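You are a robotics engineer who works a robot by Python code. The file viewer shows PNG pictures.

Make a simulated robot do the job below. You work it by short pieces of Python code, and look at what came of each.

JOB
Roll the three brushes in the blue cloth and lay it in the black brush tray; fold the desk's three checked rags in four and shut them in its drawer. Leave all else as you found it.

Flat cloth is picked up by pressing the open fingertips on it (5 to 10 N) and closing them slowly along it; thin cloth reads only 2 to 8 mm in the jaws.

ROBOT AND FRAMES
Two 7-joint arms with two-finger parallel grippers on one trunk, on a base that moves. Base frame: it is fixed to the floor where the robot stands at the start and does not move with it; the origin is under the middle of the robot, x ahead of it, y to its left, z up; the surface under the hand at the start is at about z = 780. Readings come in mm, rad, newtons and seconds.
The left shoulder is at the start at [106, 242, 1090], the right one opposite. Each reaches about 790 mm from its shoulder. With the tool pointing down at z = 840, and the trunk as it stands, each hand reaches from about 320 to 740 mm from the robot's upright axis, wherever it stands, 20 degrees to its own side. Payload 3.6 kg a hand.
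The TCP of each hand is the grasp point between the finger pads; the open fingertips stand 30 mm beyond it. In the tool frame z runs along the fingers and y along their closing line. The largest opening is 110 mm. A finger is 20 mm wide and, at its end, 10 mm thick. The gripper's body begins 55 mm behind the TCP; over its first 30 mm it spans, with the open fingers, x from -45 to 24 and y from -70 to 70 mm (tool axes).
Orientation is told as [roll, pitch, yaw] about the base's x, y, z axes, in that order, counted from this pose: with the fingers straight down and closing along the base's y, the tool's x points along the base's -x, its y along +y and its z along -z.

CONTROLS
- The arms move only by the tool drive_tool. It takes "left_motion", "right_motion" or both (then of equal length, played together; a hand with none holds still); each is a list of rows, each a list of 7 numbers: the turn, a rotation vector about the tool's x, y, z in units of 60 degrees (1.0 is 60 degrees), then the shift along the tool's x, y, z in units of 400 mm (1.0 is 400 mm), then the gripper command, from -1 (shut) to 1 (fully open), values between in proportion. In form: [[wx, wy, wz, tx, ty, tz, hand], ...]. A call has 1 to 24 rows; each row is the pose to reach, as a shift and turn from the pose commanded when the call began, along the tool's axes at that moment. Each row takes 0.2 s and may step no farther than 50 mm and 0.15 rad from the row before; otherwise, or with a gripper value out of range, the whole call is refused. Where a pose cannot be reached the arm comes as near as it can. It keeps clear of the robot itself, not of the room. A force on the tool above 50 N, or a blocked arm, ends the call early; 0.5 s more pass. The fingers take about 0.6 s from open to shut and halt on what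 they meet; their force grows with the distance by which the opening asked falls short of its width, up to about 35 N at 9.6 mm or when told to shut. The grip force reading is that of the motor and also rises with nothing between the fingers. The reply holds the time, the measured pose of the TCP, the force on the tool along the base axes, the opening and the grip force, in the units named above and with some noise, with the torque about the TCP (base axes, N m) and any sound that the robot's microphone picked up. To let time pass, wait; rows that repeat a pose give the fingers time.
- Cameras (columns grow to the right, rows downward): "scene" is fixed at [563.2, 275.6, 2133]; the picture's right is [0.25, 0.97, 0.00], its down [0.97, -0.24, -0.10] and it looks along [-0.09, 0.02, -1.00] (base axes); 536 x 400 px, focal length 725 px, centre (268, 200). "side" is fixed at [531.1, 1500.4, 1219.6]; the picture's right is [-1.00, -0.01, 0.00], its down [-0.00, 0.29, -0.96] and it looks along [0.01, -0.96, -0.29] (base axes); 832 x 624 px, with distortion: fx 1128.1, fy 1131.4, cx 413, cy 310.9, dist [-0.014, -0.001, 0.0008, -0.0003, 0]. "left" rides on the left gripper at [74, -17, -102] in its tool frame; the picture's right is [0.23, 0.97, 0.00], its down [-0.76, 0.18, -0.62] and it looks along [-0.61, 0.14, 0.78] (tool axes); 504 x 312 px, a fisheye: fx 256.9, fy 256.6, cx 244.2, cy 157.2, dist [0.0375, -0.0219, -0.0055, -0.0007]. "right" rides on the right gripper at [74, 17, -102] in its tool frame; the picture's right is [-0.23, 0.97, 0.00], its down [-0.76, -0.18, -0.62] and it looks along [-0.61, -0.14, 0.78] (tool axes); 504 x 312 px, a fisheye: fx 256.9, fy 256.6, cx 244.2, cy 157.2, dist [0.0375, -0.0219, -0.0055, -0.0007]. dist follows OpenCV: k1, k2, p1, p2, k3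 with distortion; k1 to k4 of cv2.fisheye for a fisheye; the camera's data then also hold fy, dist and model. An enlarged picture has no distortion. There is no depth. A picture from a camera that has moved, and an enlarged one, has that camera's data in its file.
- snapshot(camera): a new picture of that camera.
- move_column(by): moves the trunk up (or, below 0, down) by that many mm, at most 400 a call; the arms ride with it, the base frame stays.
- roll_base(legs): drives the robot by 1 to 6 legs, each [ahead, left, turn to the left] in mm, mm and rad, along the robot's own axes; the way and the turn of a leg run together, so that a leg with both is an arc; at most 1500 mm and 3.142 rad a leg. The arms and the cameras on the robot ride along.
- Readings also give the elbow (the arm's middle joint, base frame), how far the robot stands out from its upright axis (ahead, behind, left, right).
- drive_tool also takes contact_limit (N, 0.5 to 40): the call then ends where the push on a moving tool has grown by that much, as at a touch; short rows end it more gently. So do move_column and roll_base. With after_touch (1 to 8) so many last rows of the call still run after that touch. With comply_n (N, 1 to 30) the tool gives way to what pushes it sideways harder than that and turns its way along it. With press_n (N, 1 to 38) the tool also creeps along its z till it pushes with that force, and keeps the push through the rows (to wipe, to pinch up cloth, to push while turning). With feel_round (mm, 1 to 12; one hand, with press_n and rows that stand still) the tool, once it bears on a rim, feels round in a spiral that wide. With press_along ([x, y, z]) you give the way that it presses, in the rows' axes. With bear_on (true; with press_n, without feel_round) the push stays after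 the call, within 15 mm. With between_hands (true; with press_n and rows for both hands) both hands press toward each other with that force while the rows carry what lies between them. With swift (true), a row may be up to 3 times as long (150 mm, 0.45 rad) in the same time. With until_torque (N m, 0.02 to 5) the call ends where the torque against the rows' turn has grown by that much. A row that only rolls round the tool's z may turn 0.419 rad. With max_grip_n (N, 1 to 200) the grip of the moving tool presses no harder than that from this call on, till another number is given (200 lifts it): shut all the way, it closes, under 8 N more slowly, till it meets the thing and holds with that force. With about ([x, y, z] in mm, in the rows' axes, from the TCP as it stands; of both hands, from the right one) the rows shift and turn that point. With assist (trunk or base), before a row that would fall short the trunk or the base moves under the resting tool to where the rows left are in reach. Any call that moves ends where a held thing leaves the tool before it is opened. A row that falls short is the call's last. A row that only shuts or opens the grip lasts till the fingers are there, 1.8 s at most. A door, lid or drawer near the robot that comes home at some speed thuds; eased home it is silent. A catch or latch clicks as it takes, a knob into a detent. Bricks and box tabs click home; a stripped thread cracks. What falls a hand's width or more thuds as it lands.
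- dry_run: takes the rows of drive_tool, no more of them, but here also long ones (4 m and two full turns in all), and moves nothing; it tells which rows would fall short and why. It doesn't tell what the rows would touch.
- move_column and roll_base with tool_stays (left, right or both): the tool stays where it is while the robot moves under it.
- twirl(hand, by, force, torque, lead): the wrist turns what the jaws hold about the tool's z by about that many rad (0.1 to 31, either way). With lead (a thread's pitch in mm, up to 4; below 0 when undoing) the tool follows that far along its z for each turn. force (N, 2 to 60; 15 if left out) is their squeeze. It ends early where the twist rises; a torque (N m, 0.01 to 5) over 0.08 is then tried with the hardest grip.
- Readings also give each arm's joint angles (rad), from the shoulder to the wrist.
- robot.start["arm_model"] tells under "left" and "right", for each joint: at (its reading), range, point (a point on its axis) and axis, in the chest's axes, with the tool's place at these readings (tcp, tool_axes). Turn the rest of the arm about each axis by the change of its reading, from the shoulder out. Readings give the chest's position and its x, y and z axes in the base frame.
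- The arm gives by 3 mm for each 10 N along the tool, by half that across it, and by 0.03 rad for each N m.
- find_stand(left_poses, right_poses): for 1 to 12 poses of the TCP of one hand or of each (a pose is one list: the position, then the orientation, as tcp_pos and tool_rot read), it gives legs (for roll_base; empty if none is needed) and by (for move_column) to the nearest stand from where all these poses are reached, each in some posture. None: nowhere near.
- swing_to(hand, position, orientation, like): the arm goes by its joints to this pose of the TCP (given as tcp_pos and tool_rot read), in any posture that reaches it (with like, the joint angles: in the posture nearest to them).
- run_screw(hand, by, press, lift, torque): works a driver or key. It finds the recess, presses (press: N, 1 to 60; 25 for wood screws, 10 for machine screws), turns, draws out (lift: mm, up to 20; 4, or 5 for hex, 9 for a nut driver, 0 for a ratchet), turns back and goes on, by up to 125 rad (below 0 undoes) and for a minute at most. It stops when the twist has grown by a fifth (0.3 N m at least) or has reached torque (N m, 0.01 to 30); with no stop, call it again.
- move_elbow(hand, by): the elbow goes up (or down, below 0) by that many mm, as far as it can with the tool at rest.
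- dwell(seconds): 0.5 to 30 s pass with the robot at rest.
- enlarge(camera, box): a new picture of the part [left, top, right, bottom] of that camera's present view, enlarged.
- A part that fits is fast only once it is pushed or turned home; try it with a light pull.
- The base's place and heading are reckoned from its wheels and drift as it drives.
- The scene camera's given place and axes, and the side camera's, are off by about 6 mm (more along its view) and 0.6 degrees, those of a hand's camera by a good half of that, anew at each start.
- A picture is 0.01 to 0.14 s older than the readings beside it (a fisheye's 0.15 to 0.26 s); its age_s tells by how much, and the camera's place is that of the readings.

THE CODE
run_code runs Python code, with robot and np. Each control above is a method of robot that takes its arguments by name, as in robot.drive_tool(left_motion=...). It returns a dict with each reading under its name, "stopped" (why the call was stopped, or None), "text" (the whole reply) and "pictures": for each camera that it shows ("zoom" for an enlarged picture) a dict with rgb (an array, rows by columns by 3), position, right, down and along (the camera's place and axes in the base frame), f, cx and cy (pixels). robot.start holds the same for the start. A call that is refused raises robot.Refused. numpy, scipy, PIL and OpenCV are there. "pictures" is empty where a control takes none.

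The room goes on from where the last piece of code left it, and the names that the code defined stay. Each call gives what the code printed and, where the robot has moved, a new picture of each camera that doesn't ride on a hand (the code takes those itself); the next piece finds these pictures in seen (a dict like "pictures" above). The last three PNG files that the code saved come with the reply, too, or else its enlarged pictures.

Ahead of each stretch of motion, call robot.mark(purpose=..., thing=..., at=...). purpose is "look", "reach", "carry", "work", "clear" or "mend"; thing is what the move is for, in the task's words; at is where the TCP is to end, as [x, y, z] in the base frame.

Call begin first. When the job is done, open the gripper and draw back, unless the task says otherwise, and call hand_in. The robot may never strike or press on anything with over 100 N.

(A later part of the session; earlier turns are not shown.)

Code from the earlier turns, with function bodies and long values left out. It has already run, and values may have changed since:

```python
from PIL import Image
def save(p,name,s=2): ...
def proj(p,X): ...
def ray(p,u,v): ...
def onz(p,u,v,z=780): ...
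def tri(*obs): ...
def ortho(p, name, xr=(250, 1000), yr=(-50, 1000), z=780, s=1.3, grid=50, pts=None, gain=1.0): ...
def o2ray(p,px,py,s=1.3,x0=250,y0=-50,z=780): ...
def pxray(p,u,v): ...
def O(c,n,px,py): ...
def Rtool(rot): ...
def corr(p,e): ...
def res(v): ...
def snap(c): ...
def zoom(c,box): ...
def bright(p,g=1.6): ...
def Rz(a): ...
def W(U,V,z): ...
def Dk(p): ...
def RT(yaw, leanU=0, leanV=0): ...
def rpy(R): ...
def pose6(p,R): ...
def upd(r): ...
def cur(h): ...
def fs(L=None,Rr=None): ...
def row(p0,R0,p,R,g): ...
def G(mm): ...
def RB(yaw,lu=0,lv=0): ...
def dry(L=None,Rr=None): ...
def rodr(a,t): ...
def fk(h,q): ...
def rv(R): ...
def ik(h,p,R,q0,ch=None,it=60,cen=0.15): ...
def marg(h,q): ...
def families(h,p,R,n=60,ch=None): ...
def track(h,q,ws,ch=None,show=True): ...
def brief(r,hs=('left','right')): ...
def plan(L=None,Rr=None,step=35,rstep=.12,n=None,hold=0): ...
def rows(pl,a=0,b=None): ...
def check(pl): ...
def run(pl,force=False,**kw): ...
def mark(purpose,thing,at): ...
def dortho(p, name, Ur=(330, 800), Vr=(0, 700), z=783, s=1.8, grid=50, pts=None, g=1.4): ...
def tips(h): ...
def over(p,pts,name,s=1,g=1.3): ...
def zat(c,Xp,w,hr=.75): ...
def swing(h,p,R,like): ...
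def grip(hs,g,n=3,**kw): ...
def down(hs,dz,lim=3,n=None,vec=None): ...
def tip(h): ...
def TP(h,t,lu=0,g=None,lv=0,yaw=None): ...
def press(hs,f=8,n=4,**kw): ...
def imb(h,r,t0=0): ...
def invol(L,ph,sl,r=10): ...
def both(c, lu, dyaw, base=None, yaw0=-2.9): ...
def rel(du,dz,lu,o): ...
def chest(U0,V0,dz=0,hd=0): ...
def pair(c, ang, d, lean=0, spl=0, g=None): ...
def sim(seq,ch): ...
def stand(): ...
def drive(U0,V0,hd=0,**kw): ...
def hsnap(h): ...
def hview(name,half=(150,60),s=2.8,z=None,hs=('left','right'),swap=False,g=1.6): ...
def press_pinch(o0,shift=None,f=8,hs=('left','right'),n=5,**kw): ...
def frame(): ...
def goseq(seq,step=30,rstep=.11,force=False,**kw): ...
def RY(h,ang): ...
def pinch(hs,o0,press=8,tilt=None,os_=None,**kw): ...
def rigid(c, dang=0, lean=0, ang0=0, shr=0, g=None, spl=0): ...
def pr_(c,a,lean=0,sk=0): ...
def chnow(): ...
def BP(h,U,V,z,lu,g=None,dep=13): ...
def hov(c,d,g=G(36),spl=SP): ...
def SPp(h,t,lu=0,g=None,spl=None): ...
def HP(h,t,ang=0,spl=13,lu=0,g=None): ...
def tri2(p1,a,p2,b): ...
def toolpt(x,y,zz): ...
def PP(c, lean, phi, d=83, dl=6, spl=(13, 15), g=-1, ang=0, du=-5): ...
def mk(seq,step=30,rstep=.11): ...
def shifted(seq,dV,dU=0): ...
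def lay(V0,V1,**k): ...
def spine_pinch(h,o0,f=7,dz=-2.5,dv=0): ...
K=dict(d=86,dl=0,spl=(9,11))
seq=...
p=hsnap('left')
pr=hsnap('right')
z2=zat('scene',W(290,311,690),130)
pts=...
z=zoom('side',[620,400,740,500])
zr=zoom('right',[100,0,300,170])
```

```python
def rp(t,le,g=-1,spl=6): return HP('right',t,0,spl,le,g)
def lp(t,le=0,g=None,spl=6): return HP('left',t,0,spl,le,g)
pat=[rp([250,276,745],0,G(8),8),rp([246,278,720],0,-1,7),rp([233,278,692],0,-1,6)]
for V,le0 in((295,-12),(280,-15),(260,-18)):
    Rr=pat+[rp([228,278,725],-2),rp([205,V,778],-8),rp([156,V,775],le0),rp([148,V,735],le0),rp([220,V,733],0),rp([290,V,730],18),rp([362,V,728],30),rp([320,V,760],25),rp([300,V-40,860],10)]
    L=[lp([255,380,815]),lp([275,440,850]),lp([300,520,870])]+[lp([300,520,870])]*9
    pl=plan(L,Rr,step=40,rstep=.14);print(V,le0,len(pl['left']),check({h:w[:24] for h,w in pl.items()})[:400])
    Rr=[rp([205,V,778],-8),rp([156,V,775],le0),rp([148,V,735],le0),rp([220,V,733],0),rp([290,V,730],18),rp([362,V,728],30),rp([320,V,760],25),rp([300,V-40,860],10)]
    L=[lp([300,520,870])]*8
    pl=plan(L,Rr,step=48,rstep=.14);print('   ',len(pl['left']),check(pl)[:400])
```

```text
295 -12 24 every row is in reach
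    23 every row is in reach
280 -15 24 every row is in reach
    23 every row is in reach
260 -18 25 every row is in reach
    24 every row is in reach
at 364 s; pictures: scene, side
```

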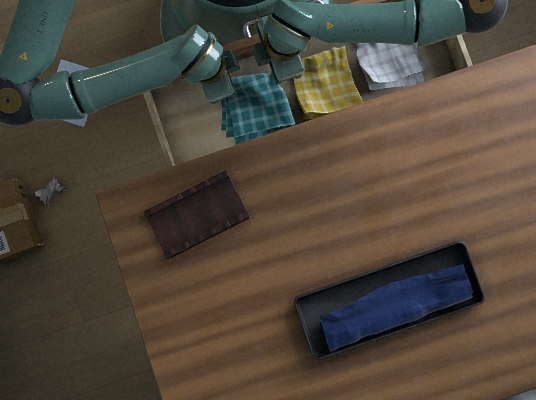

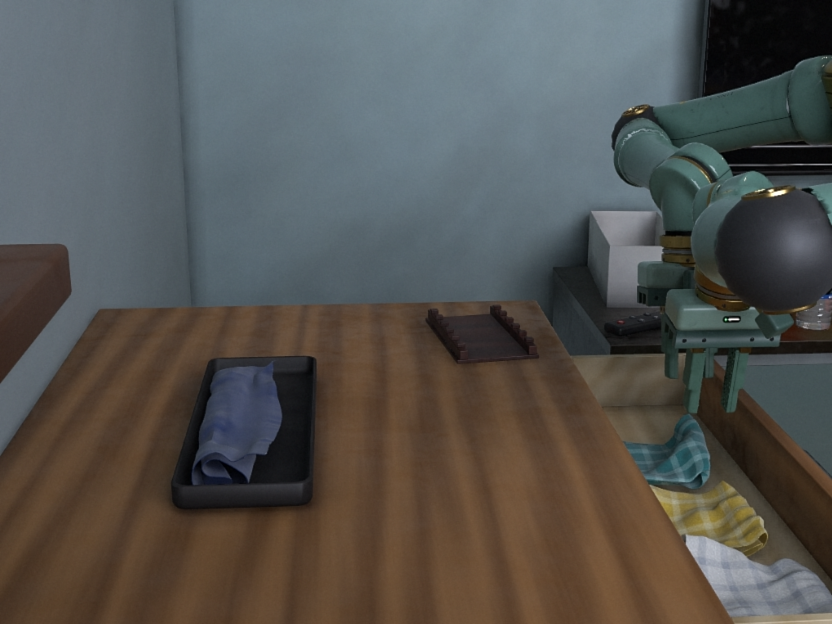

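```python
mark('work','teal checked rag',W(232,277,722))
Rr=[rp([250,274,748],0,G(6),8),rp([246,277,722],0,-1,7),rp([238,277,703],0,-1,6),rp([230,277,692],0,-1,6),rp([228,277,712],-1,-1,6),rp([222,279,752],-4,-1,6)]
L=[lp([250,385,800],0,G(36),8),lp([260,420,822],0,G(42),7),lp([270,455,840],0,G(48)),lp([280,485,853],0,G(54)),lp([290,510,864],0,G(58)),lp([300,530,872],0,G(60))]
pl=plan(L,Rr,step=22,rstep=.1);print(len(pl['left']));r=run(pl,max_grip_n=200)
pr=hsnap('right')
z2=zat('scene',W(290,440,690),260);dortho(z2,'b.png',Ur=(180,390),Vr=(200,690),z=686,s=2,grid=25,g=1.7)
z=zoom('side',[620,400,740,500]);over(z,pts,'a.png',1,1.7)
zr=zoom('right',[100,0,300,170]);Image.fromarray(bright(zr,1.9)).save('c.png')
```

```text
13
t=367.4 stopped=None
  left UVz=[300.5 532.4 903.1] rot=[  0.1  -6.  -86.2] F=[0.4, -0.5, 0.0] open=60.5 gf=0.0 q=[ 1.89  0.8  -1.61  2.28  2.15 -1.74  0.44]
  right UVz=[223.9 276.2 781.6] rot=[ 4.1 -6.1 93.2] F=[0.0, -0.3, -0.5] open=0.0 gf=27.5 q=[ 1.44  0.72 -1.64  2.38  1.73 -1.74  0.64]
  left joints allow a turn about the tool's z of: [4.014, -3.142]
  right joints allow a turn about the tool's z of: [2.269, -3.665]
at 367 s; pictures: scene, side, b.png, a.png, c.png
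```

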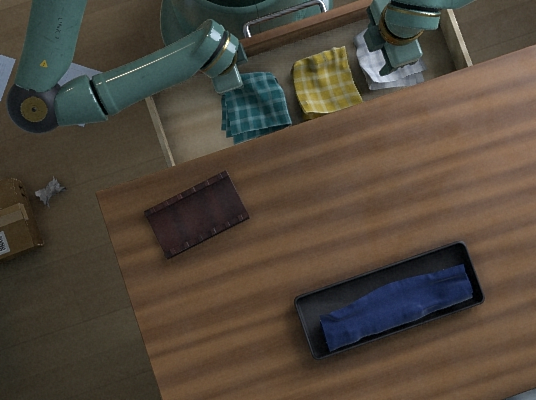

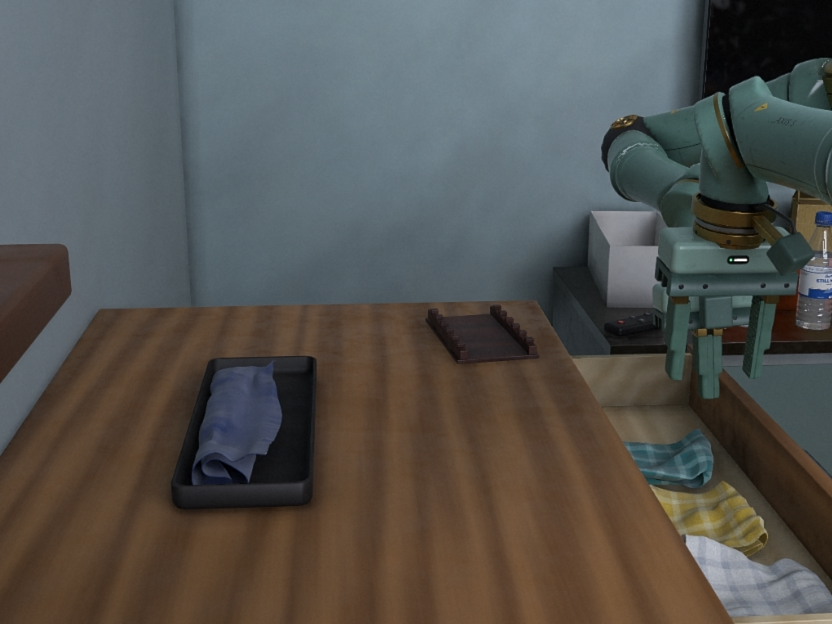

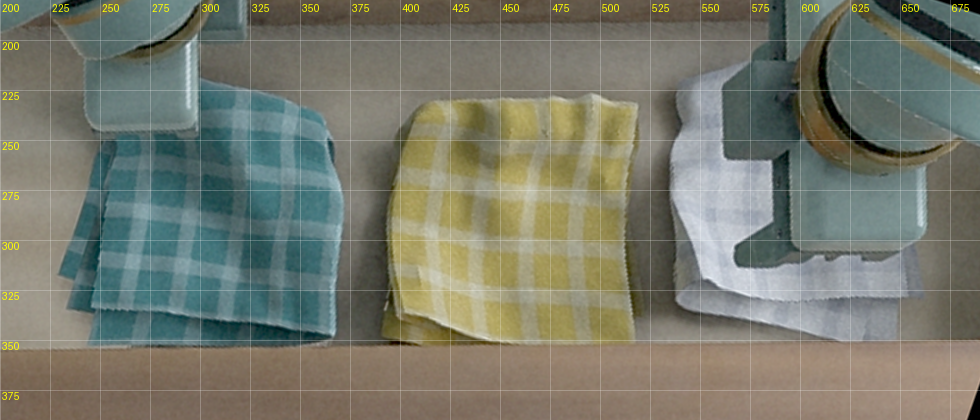

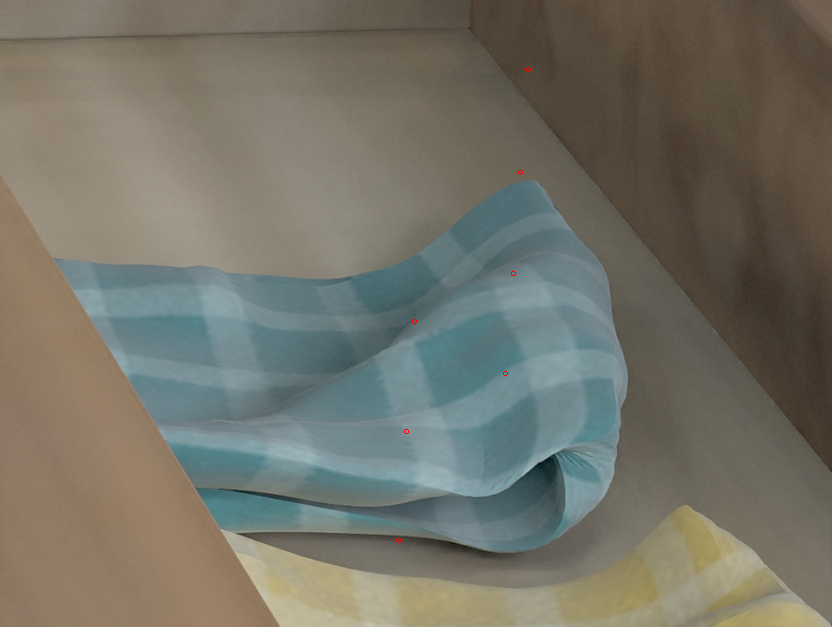

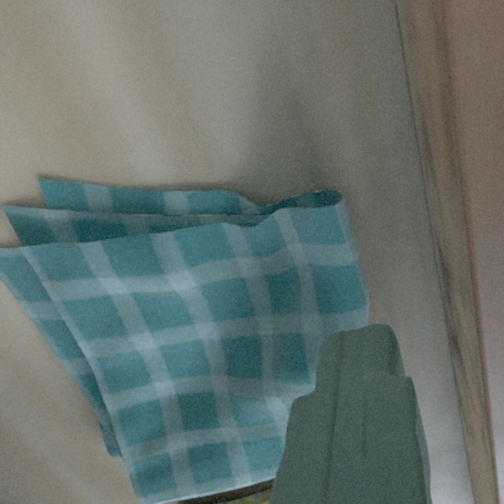

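```python
mark('reach','drawer',W(156,295,765))
Rr=[rp([208,286,776],-8),rp([160,294,776],-12),rp([147,295,755],-12),rp([147,295,734],-12)]
pl=plan(None,Rr,step=20,rstep=.1);print(len(pl['right']));r=run(pl)
print(tip('right'))
pr=hsnap('right');Image.fromarray(bright(pr,1.6)).resize((1008,624),Image.LANCZOS).save('r.png')
z=zat('side',W(170,295,760),200);Image.fromarray(bright(z,1.5)).save('b.png')
z=zat('side',W(735,430,800),260);Image.fromarray(bright(z,1.5)).save('a.png')
```

```text
8
t=369.4 stopped=None
  right UVz=[153.5 292.1 763.1] rot=[12.1 -5.6 92.8] F=[0.1, 0.1, -0.5] open=0.0 gf=27.7 q=[ 1.38  0.63 -1.74  2.44  1.71 -1.71  0.78]
  right joints allow a turn about the tool's z of: [1.222, -3.84]
[147.3   295.129 733.906]
at 369 s; pictures: scene, side, r.png, b.png, a.png
```

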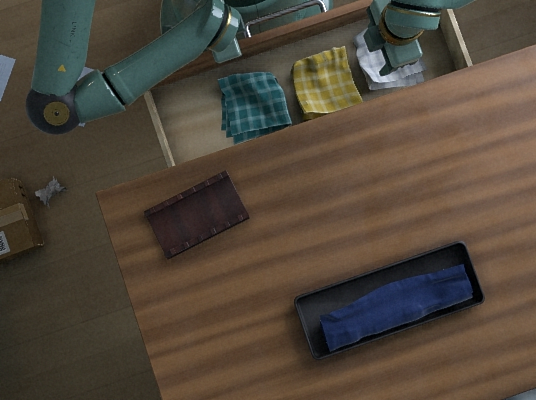

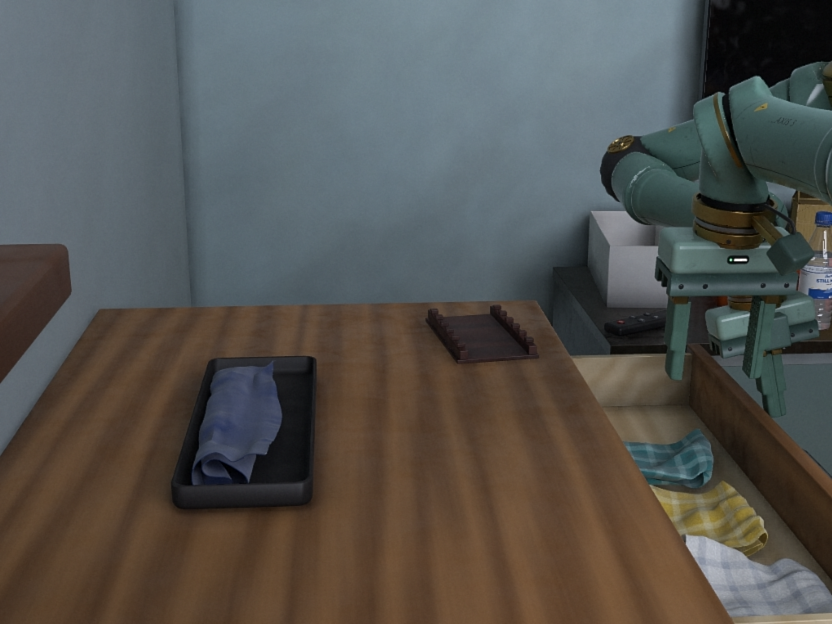

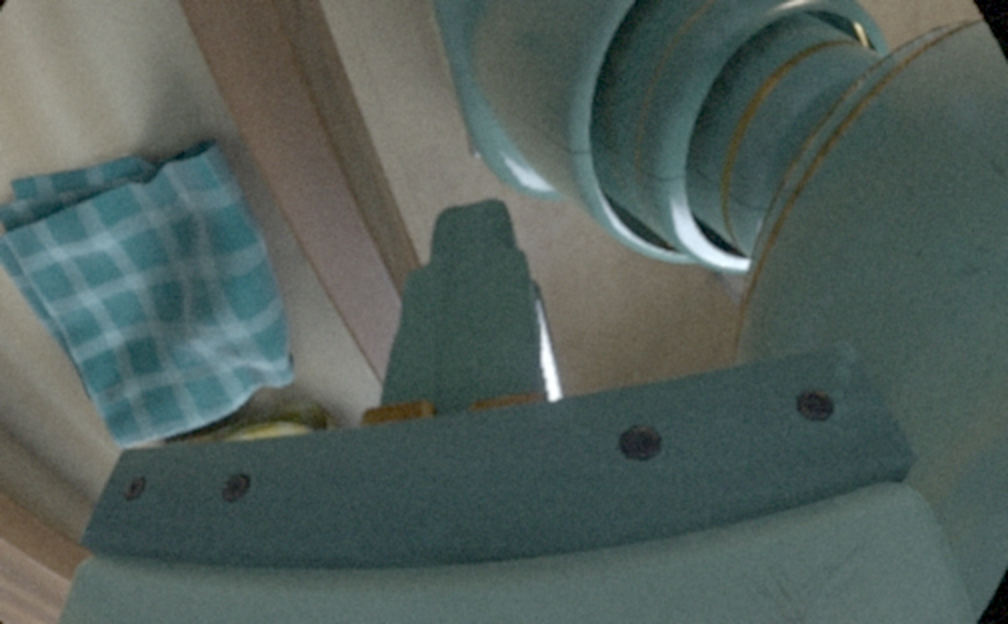

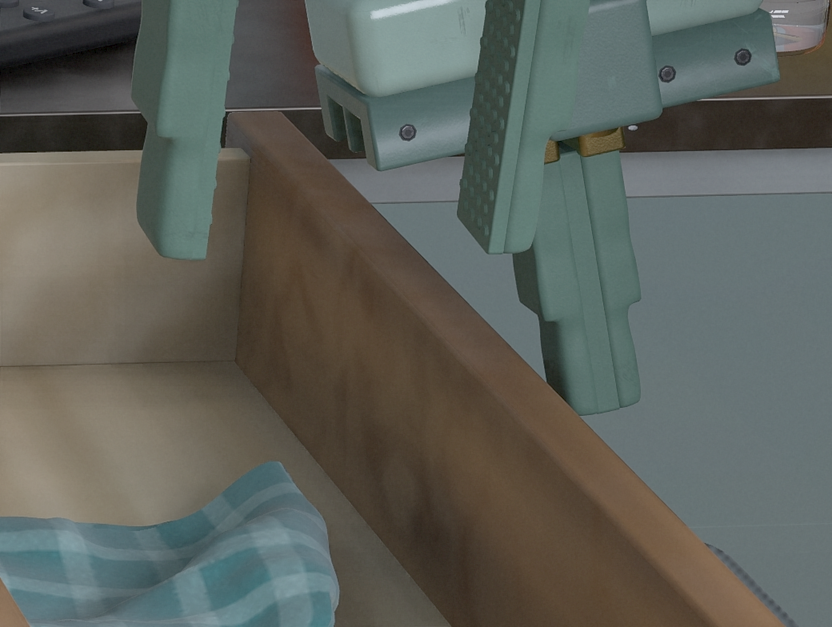

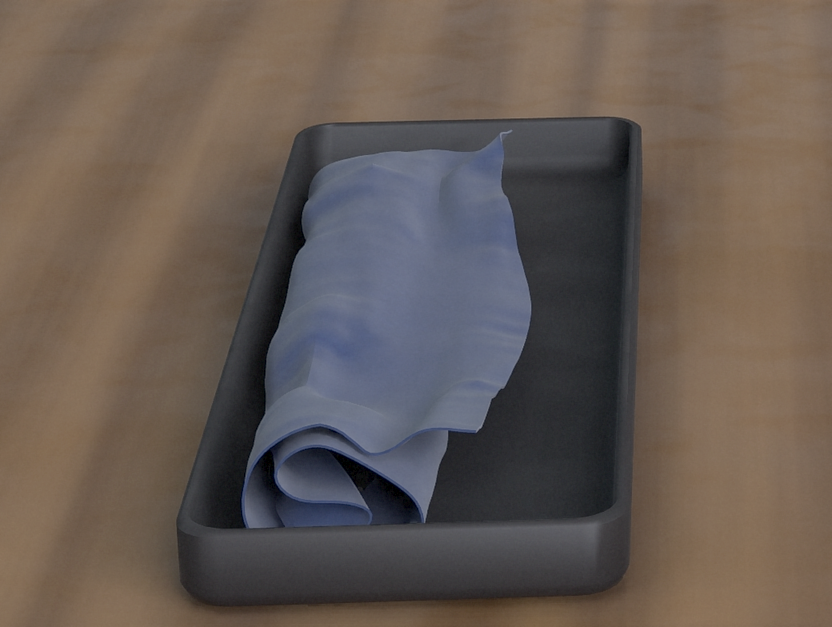

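```python
mark('work','drawer',W(348,293,754))
Rr=[rp([160,295,734],-10),rp([220,295,733],4),rp([285,295,730],20),rp([338,295,728],30)]
pl=plan(None,Rr,step=15,rstep=.07);print(len(pl['right']));r=run(pl)
print(tip('right'))
pr=hsnap('right');Image.fromarray(bright(pr,1.6)).resize((1008,624),Image.LANCZOS).save('r.png')
z=zat('side',W(350,330,760),240);Image.fromarray(bright(z,1.5)).save('b.png')
```

```text
15
t=372.7 stopped=None
  right UVz=[317.4 291.5 753.9] rot=[-29.2  -5.7  96.9] F=[-12.0, -1.3, 1.4] open=0.0 gf=27.1 q=[ 1.35  0.65 -1.74  2.29  1.   -1.74  0.69]
  right joints allow a turn about the tool's z of: [3.491, -4.189]
[331.85  294.863 727.848]
at 373 s; pictures: scene, side, r.png, b.png
```

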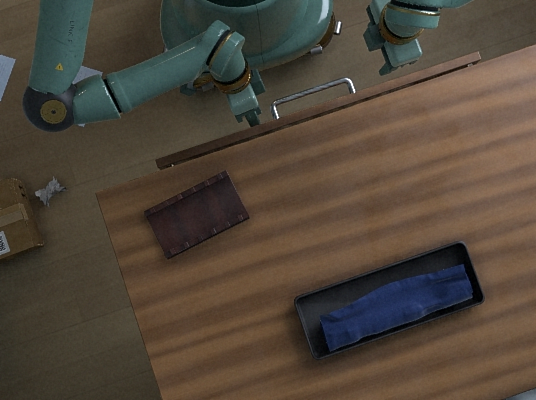

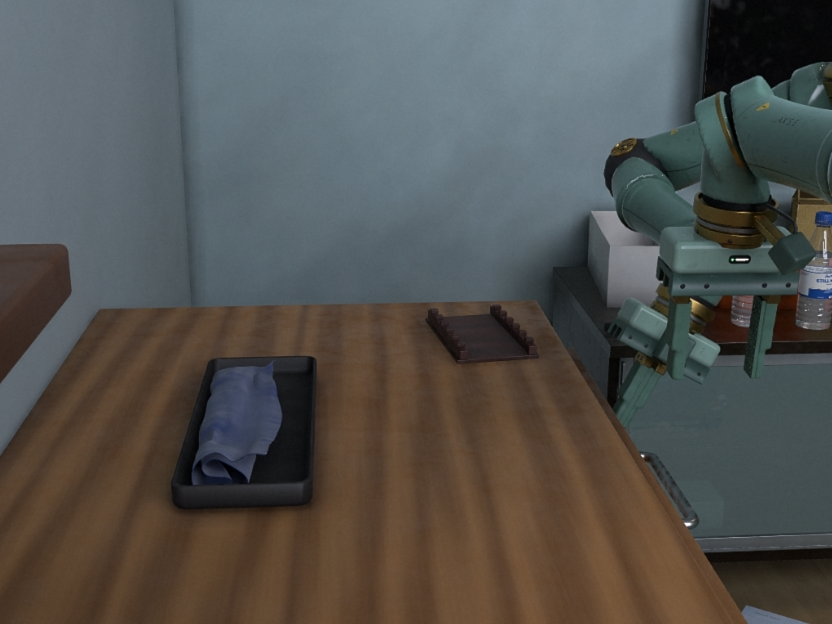

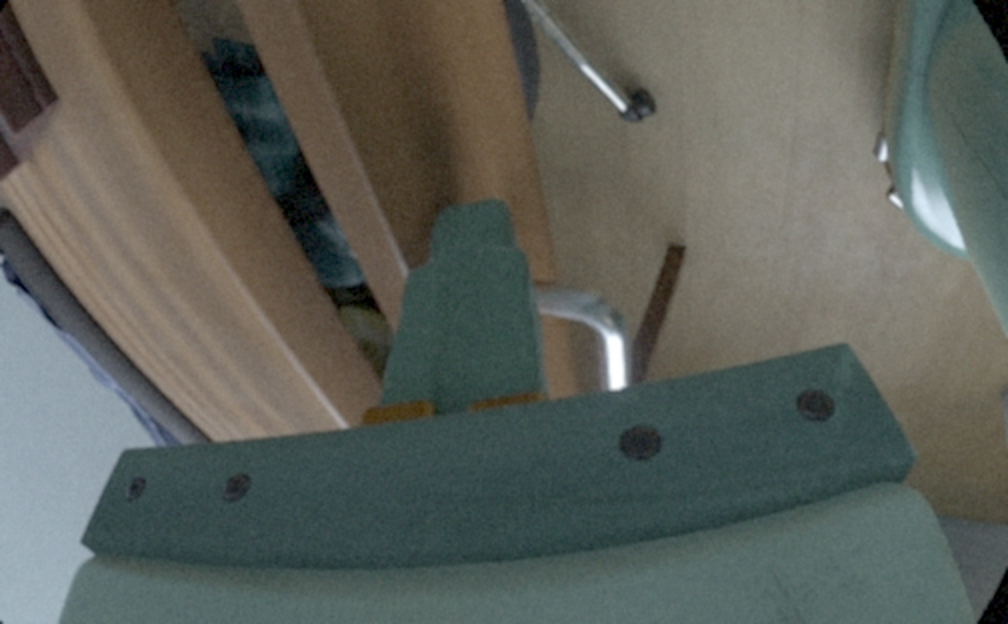

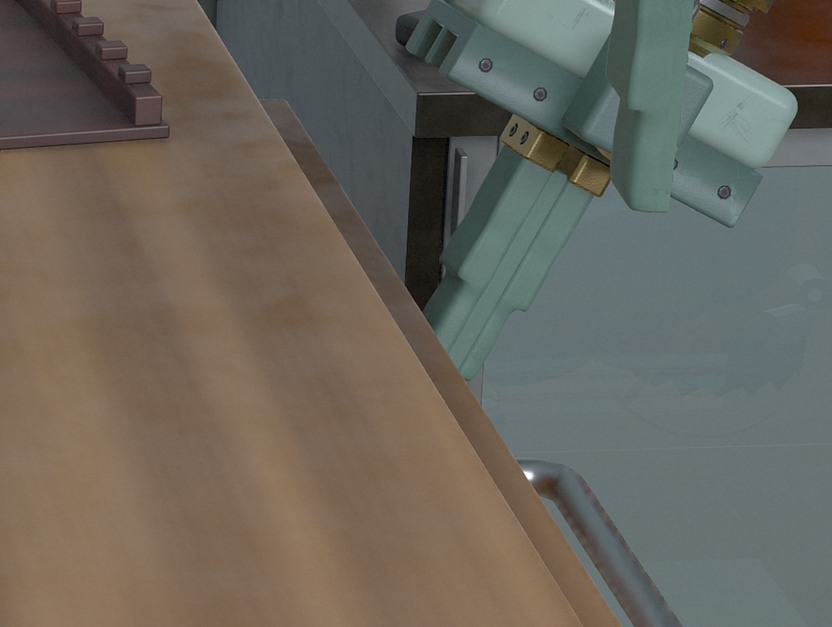

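```python
p0,R0=cur('right')
rws=[row(p0,R0,p0+W(d,0,0),R0,-1) for d in (4,9,14,19,24,28,31,34,37,40,43,46)]
r=upd(robot.drive_tool(right_motion=rws,contact_limit=10));brief(r,['right']);print(r['text'][:700]);print(tip('right'))
pr=hsnap('right');Image.fromarray(bright(pr,1.6)).resize((1008,624),Image.LANCZOS).save('r.png')
z2=zat('scene',W(340,420,720),160);dortho(z2,'a.png',Ur=(280,400),Vr=(280,560),z=711,s=3,grid=10,g=1.5)
```

```text
t=375.3 stopped=stopped in row 10 (right hand): the force on the tool changed by as much as was asked; the commanded pose now lies on the row's line, as far along as the tool got
  right UVz=[349.1 291.8 754.2] rot=[-29.1  -5.5  96.9] F=[-4.7, -1.1, 1.3] open=0.0 gf=27.0 q=[ 1.38  0.64 -1.71  2.2   1.03 -1.66  0.58]
  right joints allow a turn about the tool's z of: [3.491, -4.189]
  heard: thud
  stopped in row 10 (right hand): the force on the tool changed by as much as was asked; the commanded pose now lies on the row's line, as far along as the tool got
clock: 375.3
left_tcp_pos: [263.3, 551.7, 903.4]
left_tool_rot: [0.004, -0.105, -1.505]
left_wrist_force: [0.4, -0.3, 0.0]
left_torque: [0.05, 0.06, 0.0]
left_opening: 60.5
left_finger_force: 0.0
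left_joint angles: [1.892, 0.799, -1.607, 2.279, 2.154, -1.737, 0.447]
left_elbow: [188.0, 850.9, 1098.0]
right_tcp_pos: [328.4, 314.9, 754.2]
right_tool_rot: [-0.508, -0.096, 1.691]
right_wrist_force: [-4.7, -1.1, 1.3]
right_torque: [-0.02, 0.08, -0.04]
right_opening: 0.0
right_finger_force: 27.0
right_joint angles: [1.381, 0.644, -1.71, 2.201, 1.028, -1.662, 0.585]
right_elbow: [242.9, 2.1, 965.0]
right joints allow a turn about the tool's z of: [3.491, -4.189]
trunk travel left (down, up): [-201.
[363.5   295.104 728.109]
at 375 s; pictures: scene, side, r.png, a.png
```

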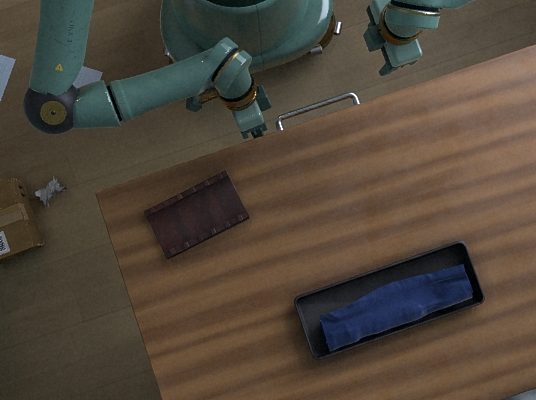

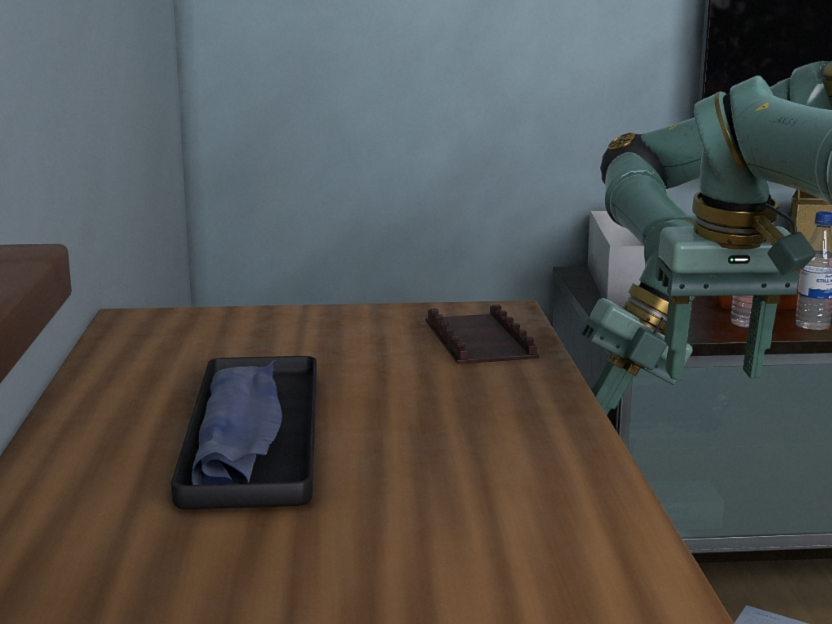

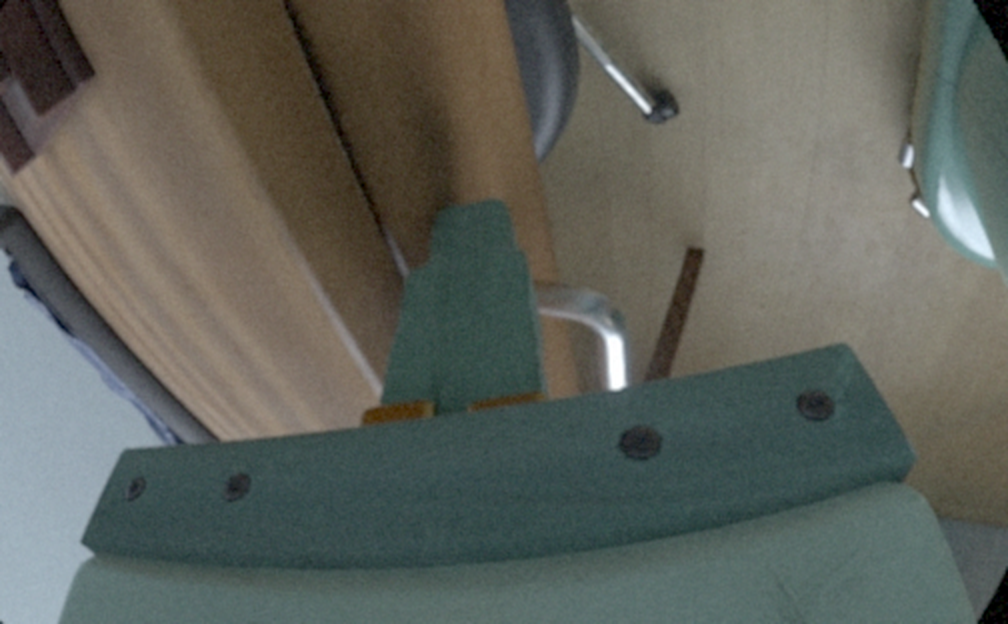

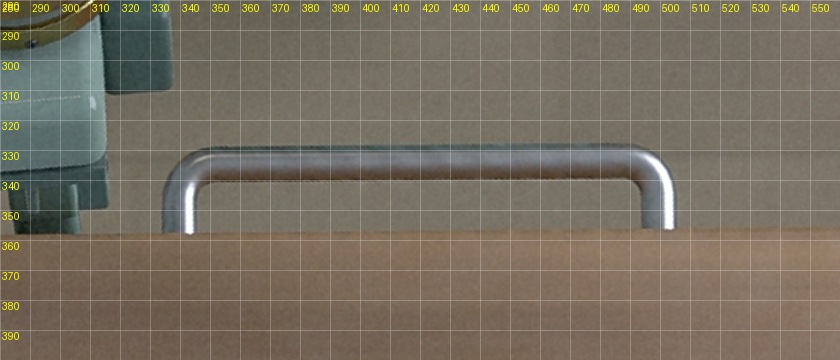

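```python
mark('clear','drawer',W(295,255,900))
Rr=[rp([335,293,735],29,-1),rp([305,282,785],18,G(25)),rp([295,258,868],3,G(60))]
pl=plan(None,Rr,step=28,rstep=.1);print(len(pl['right']));r=run(pl)
z2=zat('scene',W(340,420,720),160);dortho(z2,'a.png',Ur=(280,400),Vr=(280,560),z=711,s=3,grid=10,g=1.5)
z3=zat('scene',W(730,425,790),230);Image.fromarray(bright(z3,1.6)).save('b.png')
I=Image.new('RGB',(536*2+6,400));I.paste(Image.fromarray(robot.start['pictures']['scene']['rgb']),(0,0));I.paste(Image.fromarray(snap('scene')['rgb']),(542,0));I.save('c.png')
```

```text
9
t=378.0 stopped=None
  right UVz=[292.3 255.4 895. ] rot=[-4.1 -5.9 94.2] F=[-0.3, -0.4, -0.4] open=60.1 gf=0.1 q=[ 1.77  0.79 -1.51  2.35  2.06 -1.82  0.55]
  right joints allow a turn about the tool's z of: [2.618, -4.189]
at 378 s; pictures: scene, side, a.png, b.png, c.png
```

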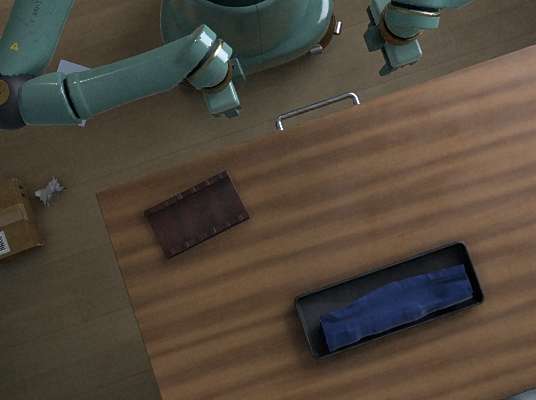

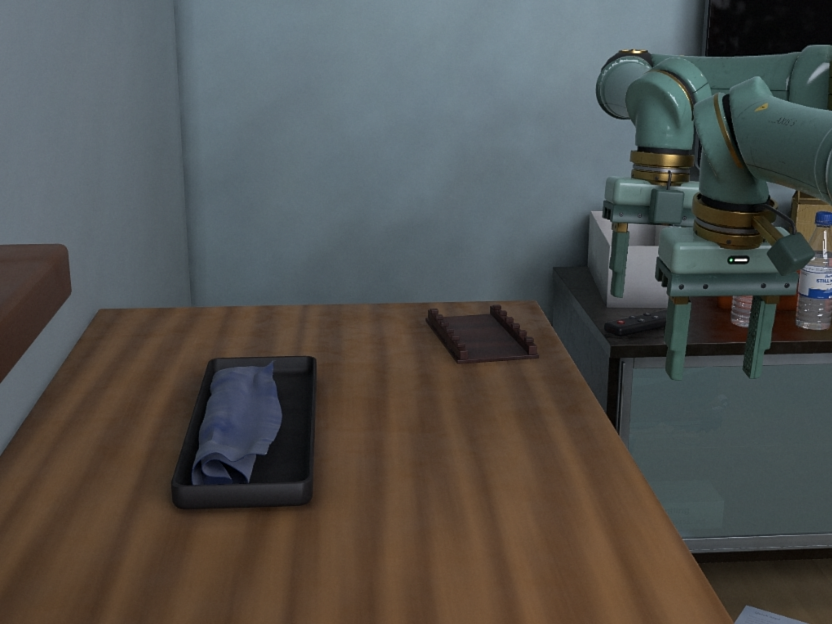

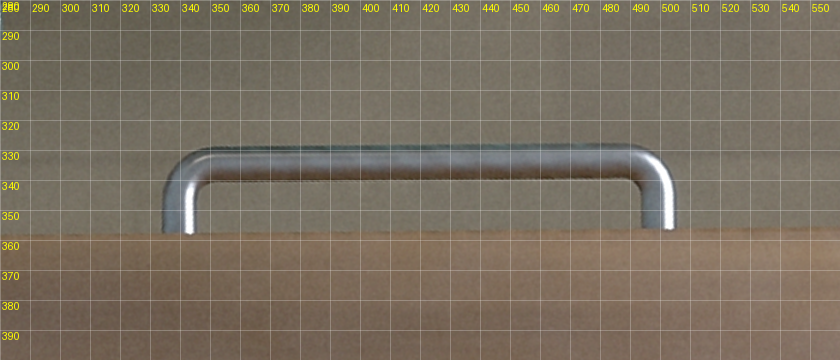

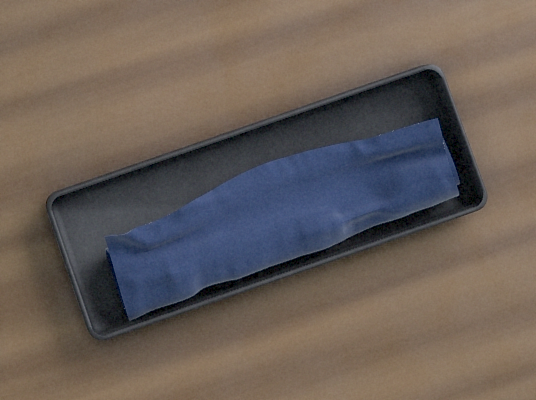

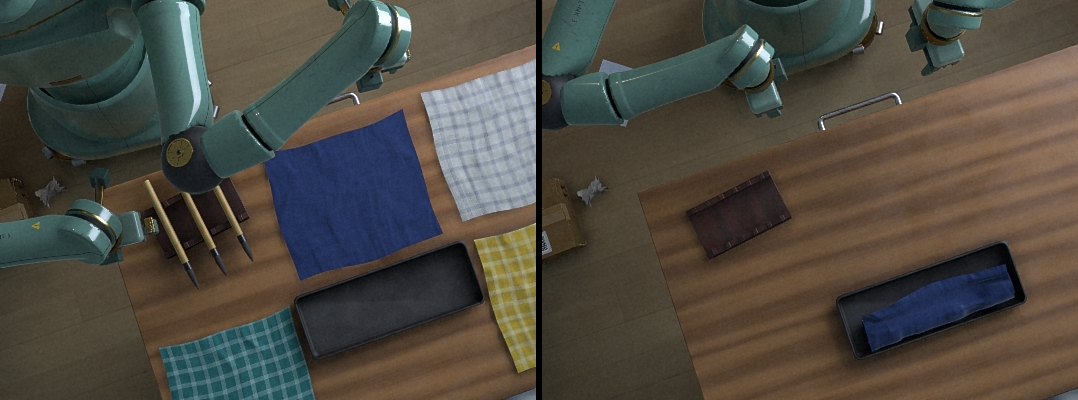

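Request:
hand_in()

```text
Handed in.
```

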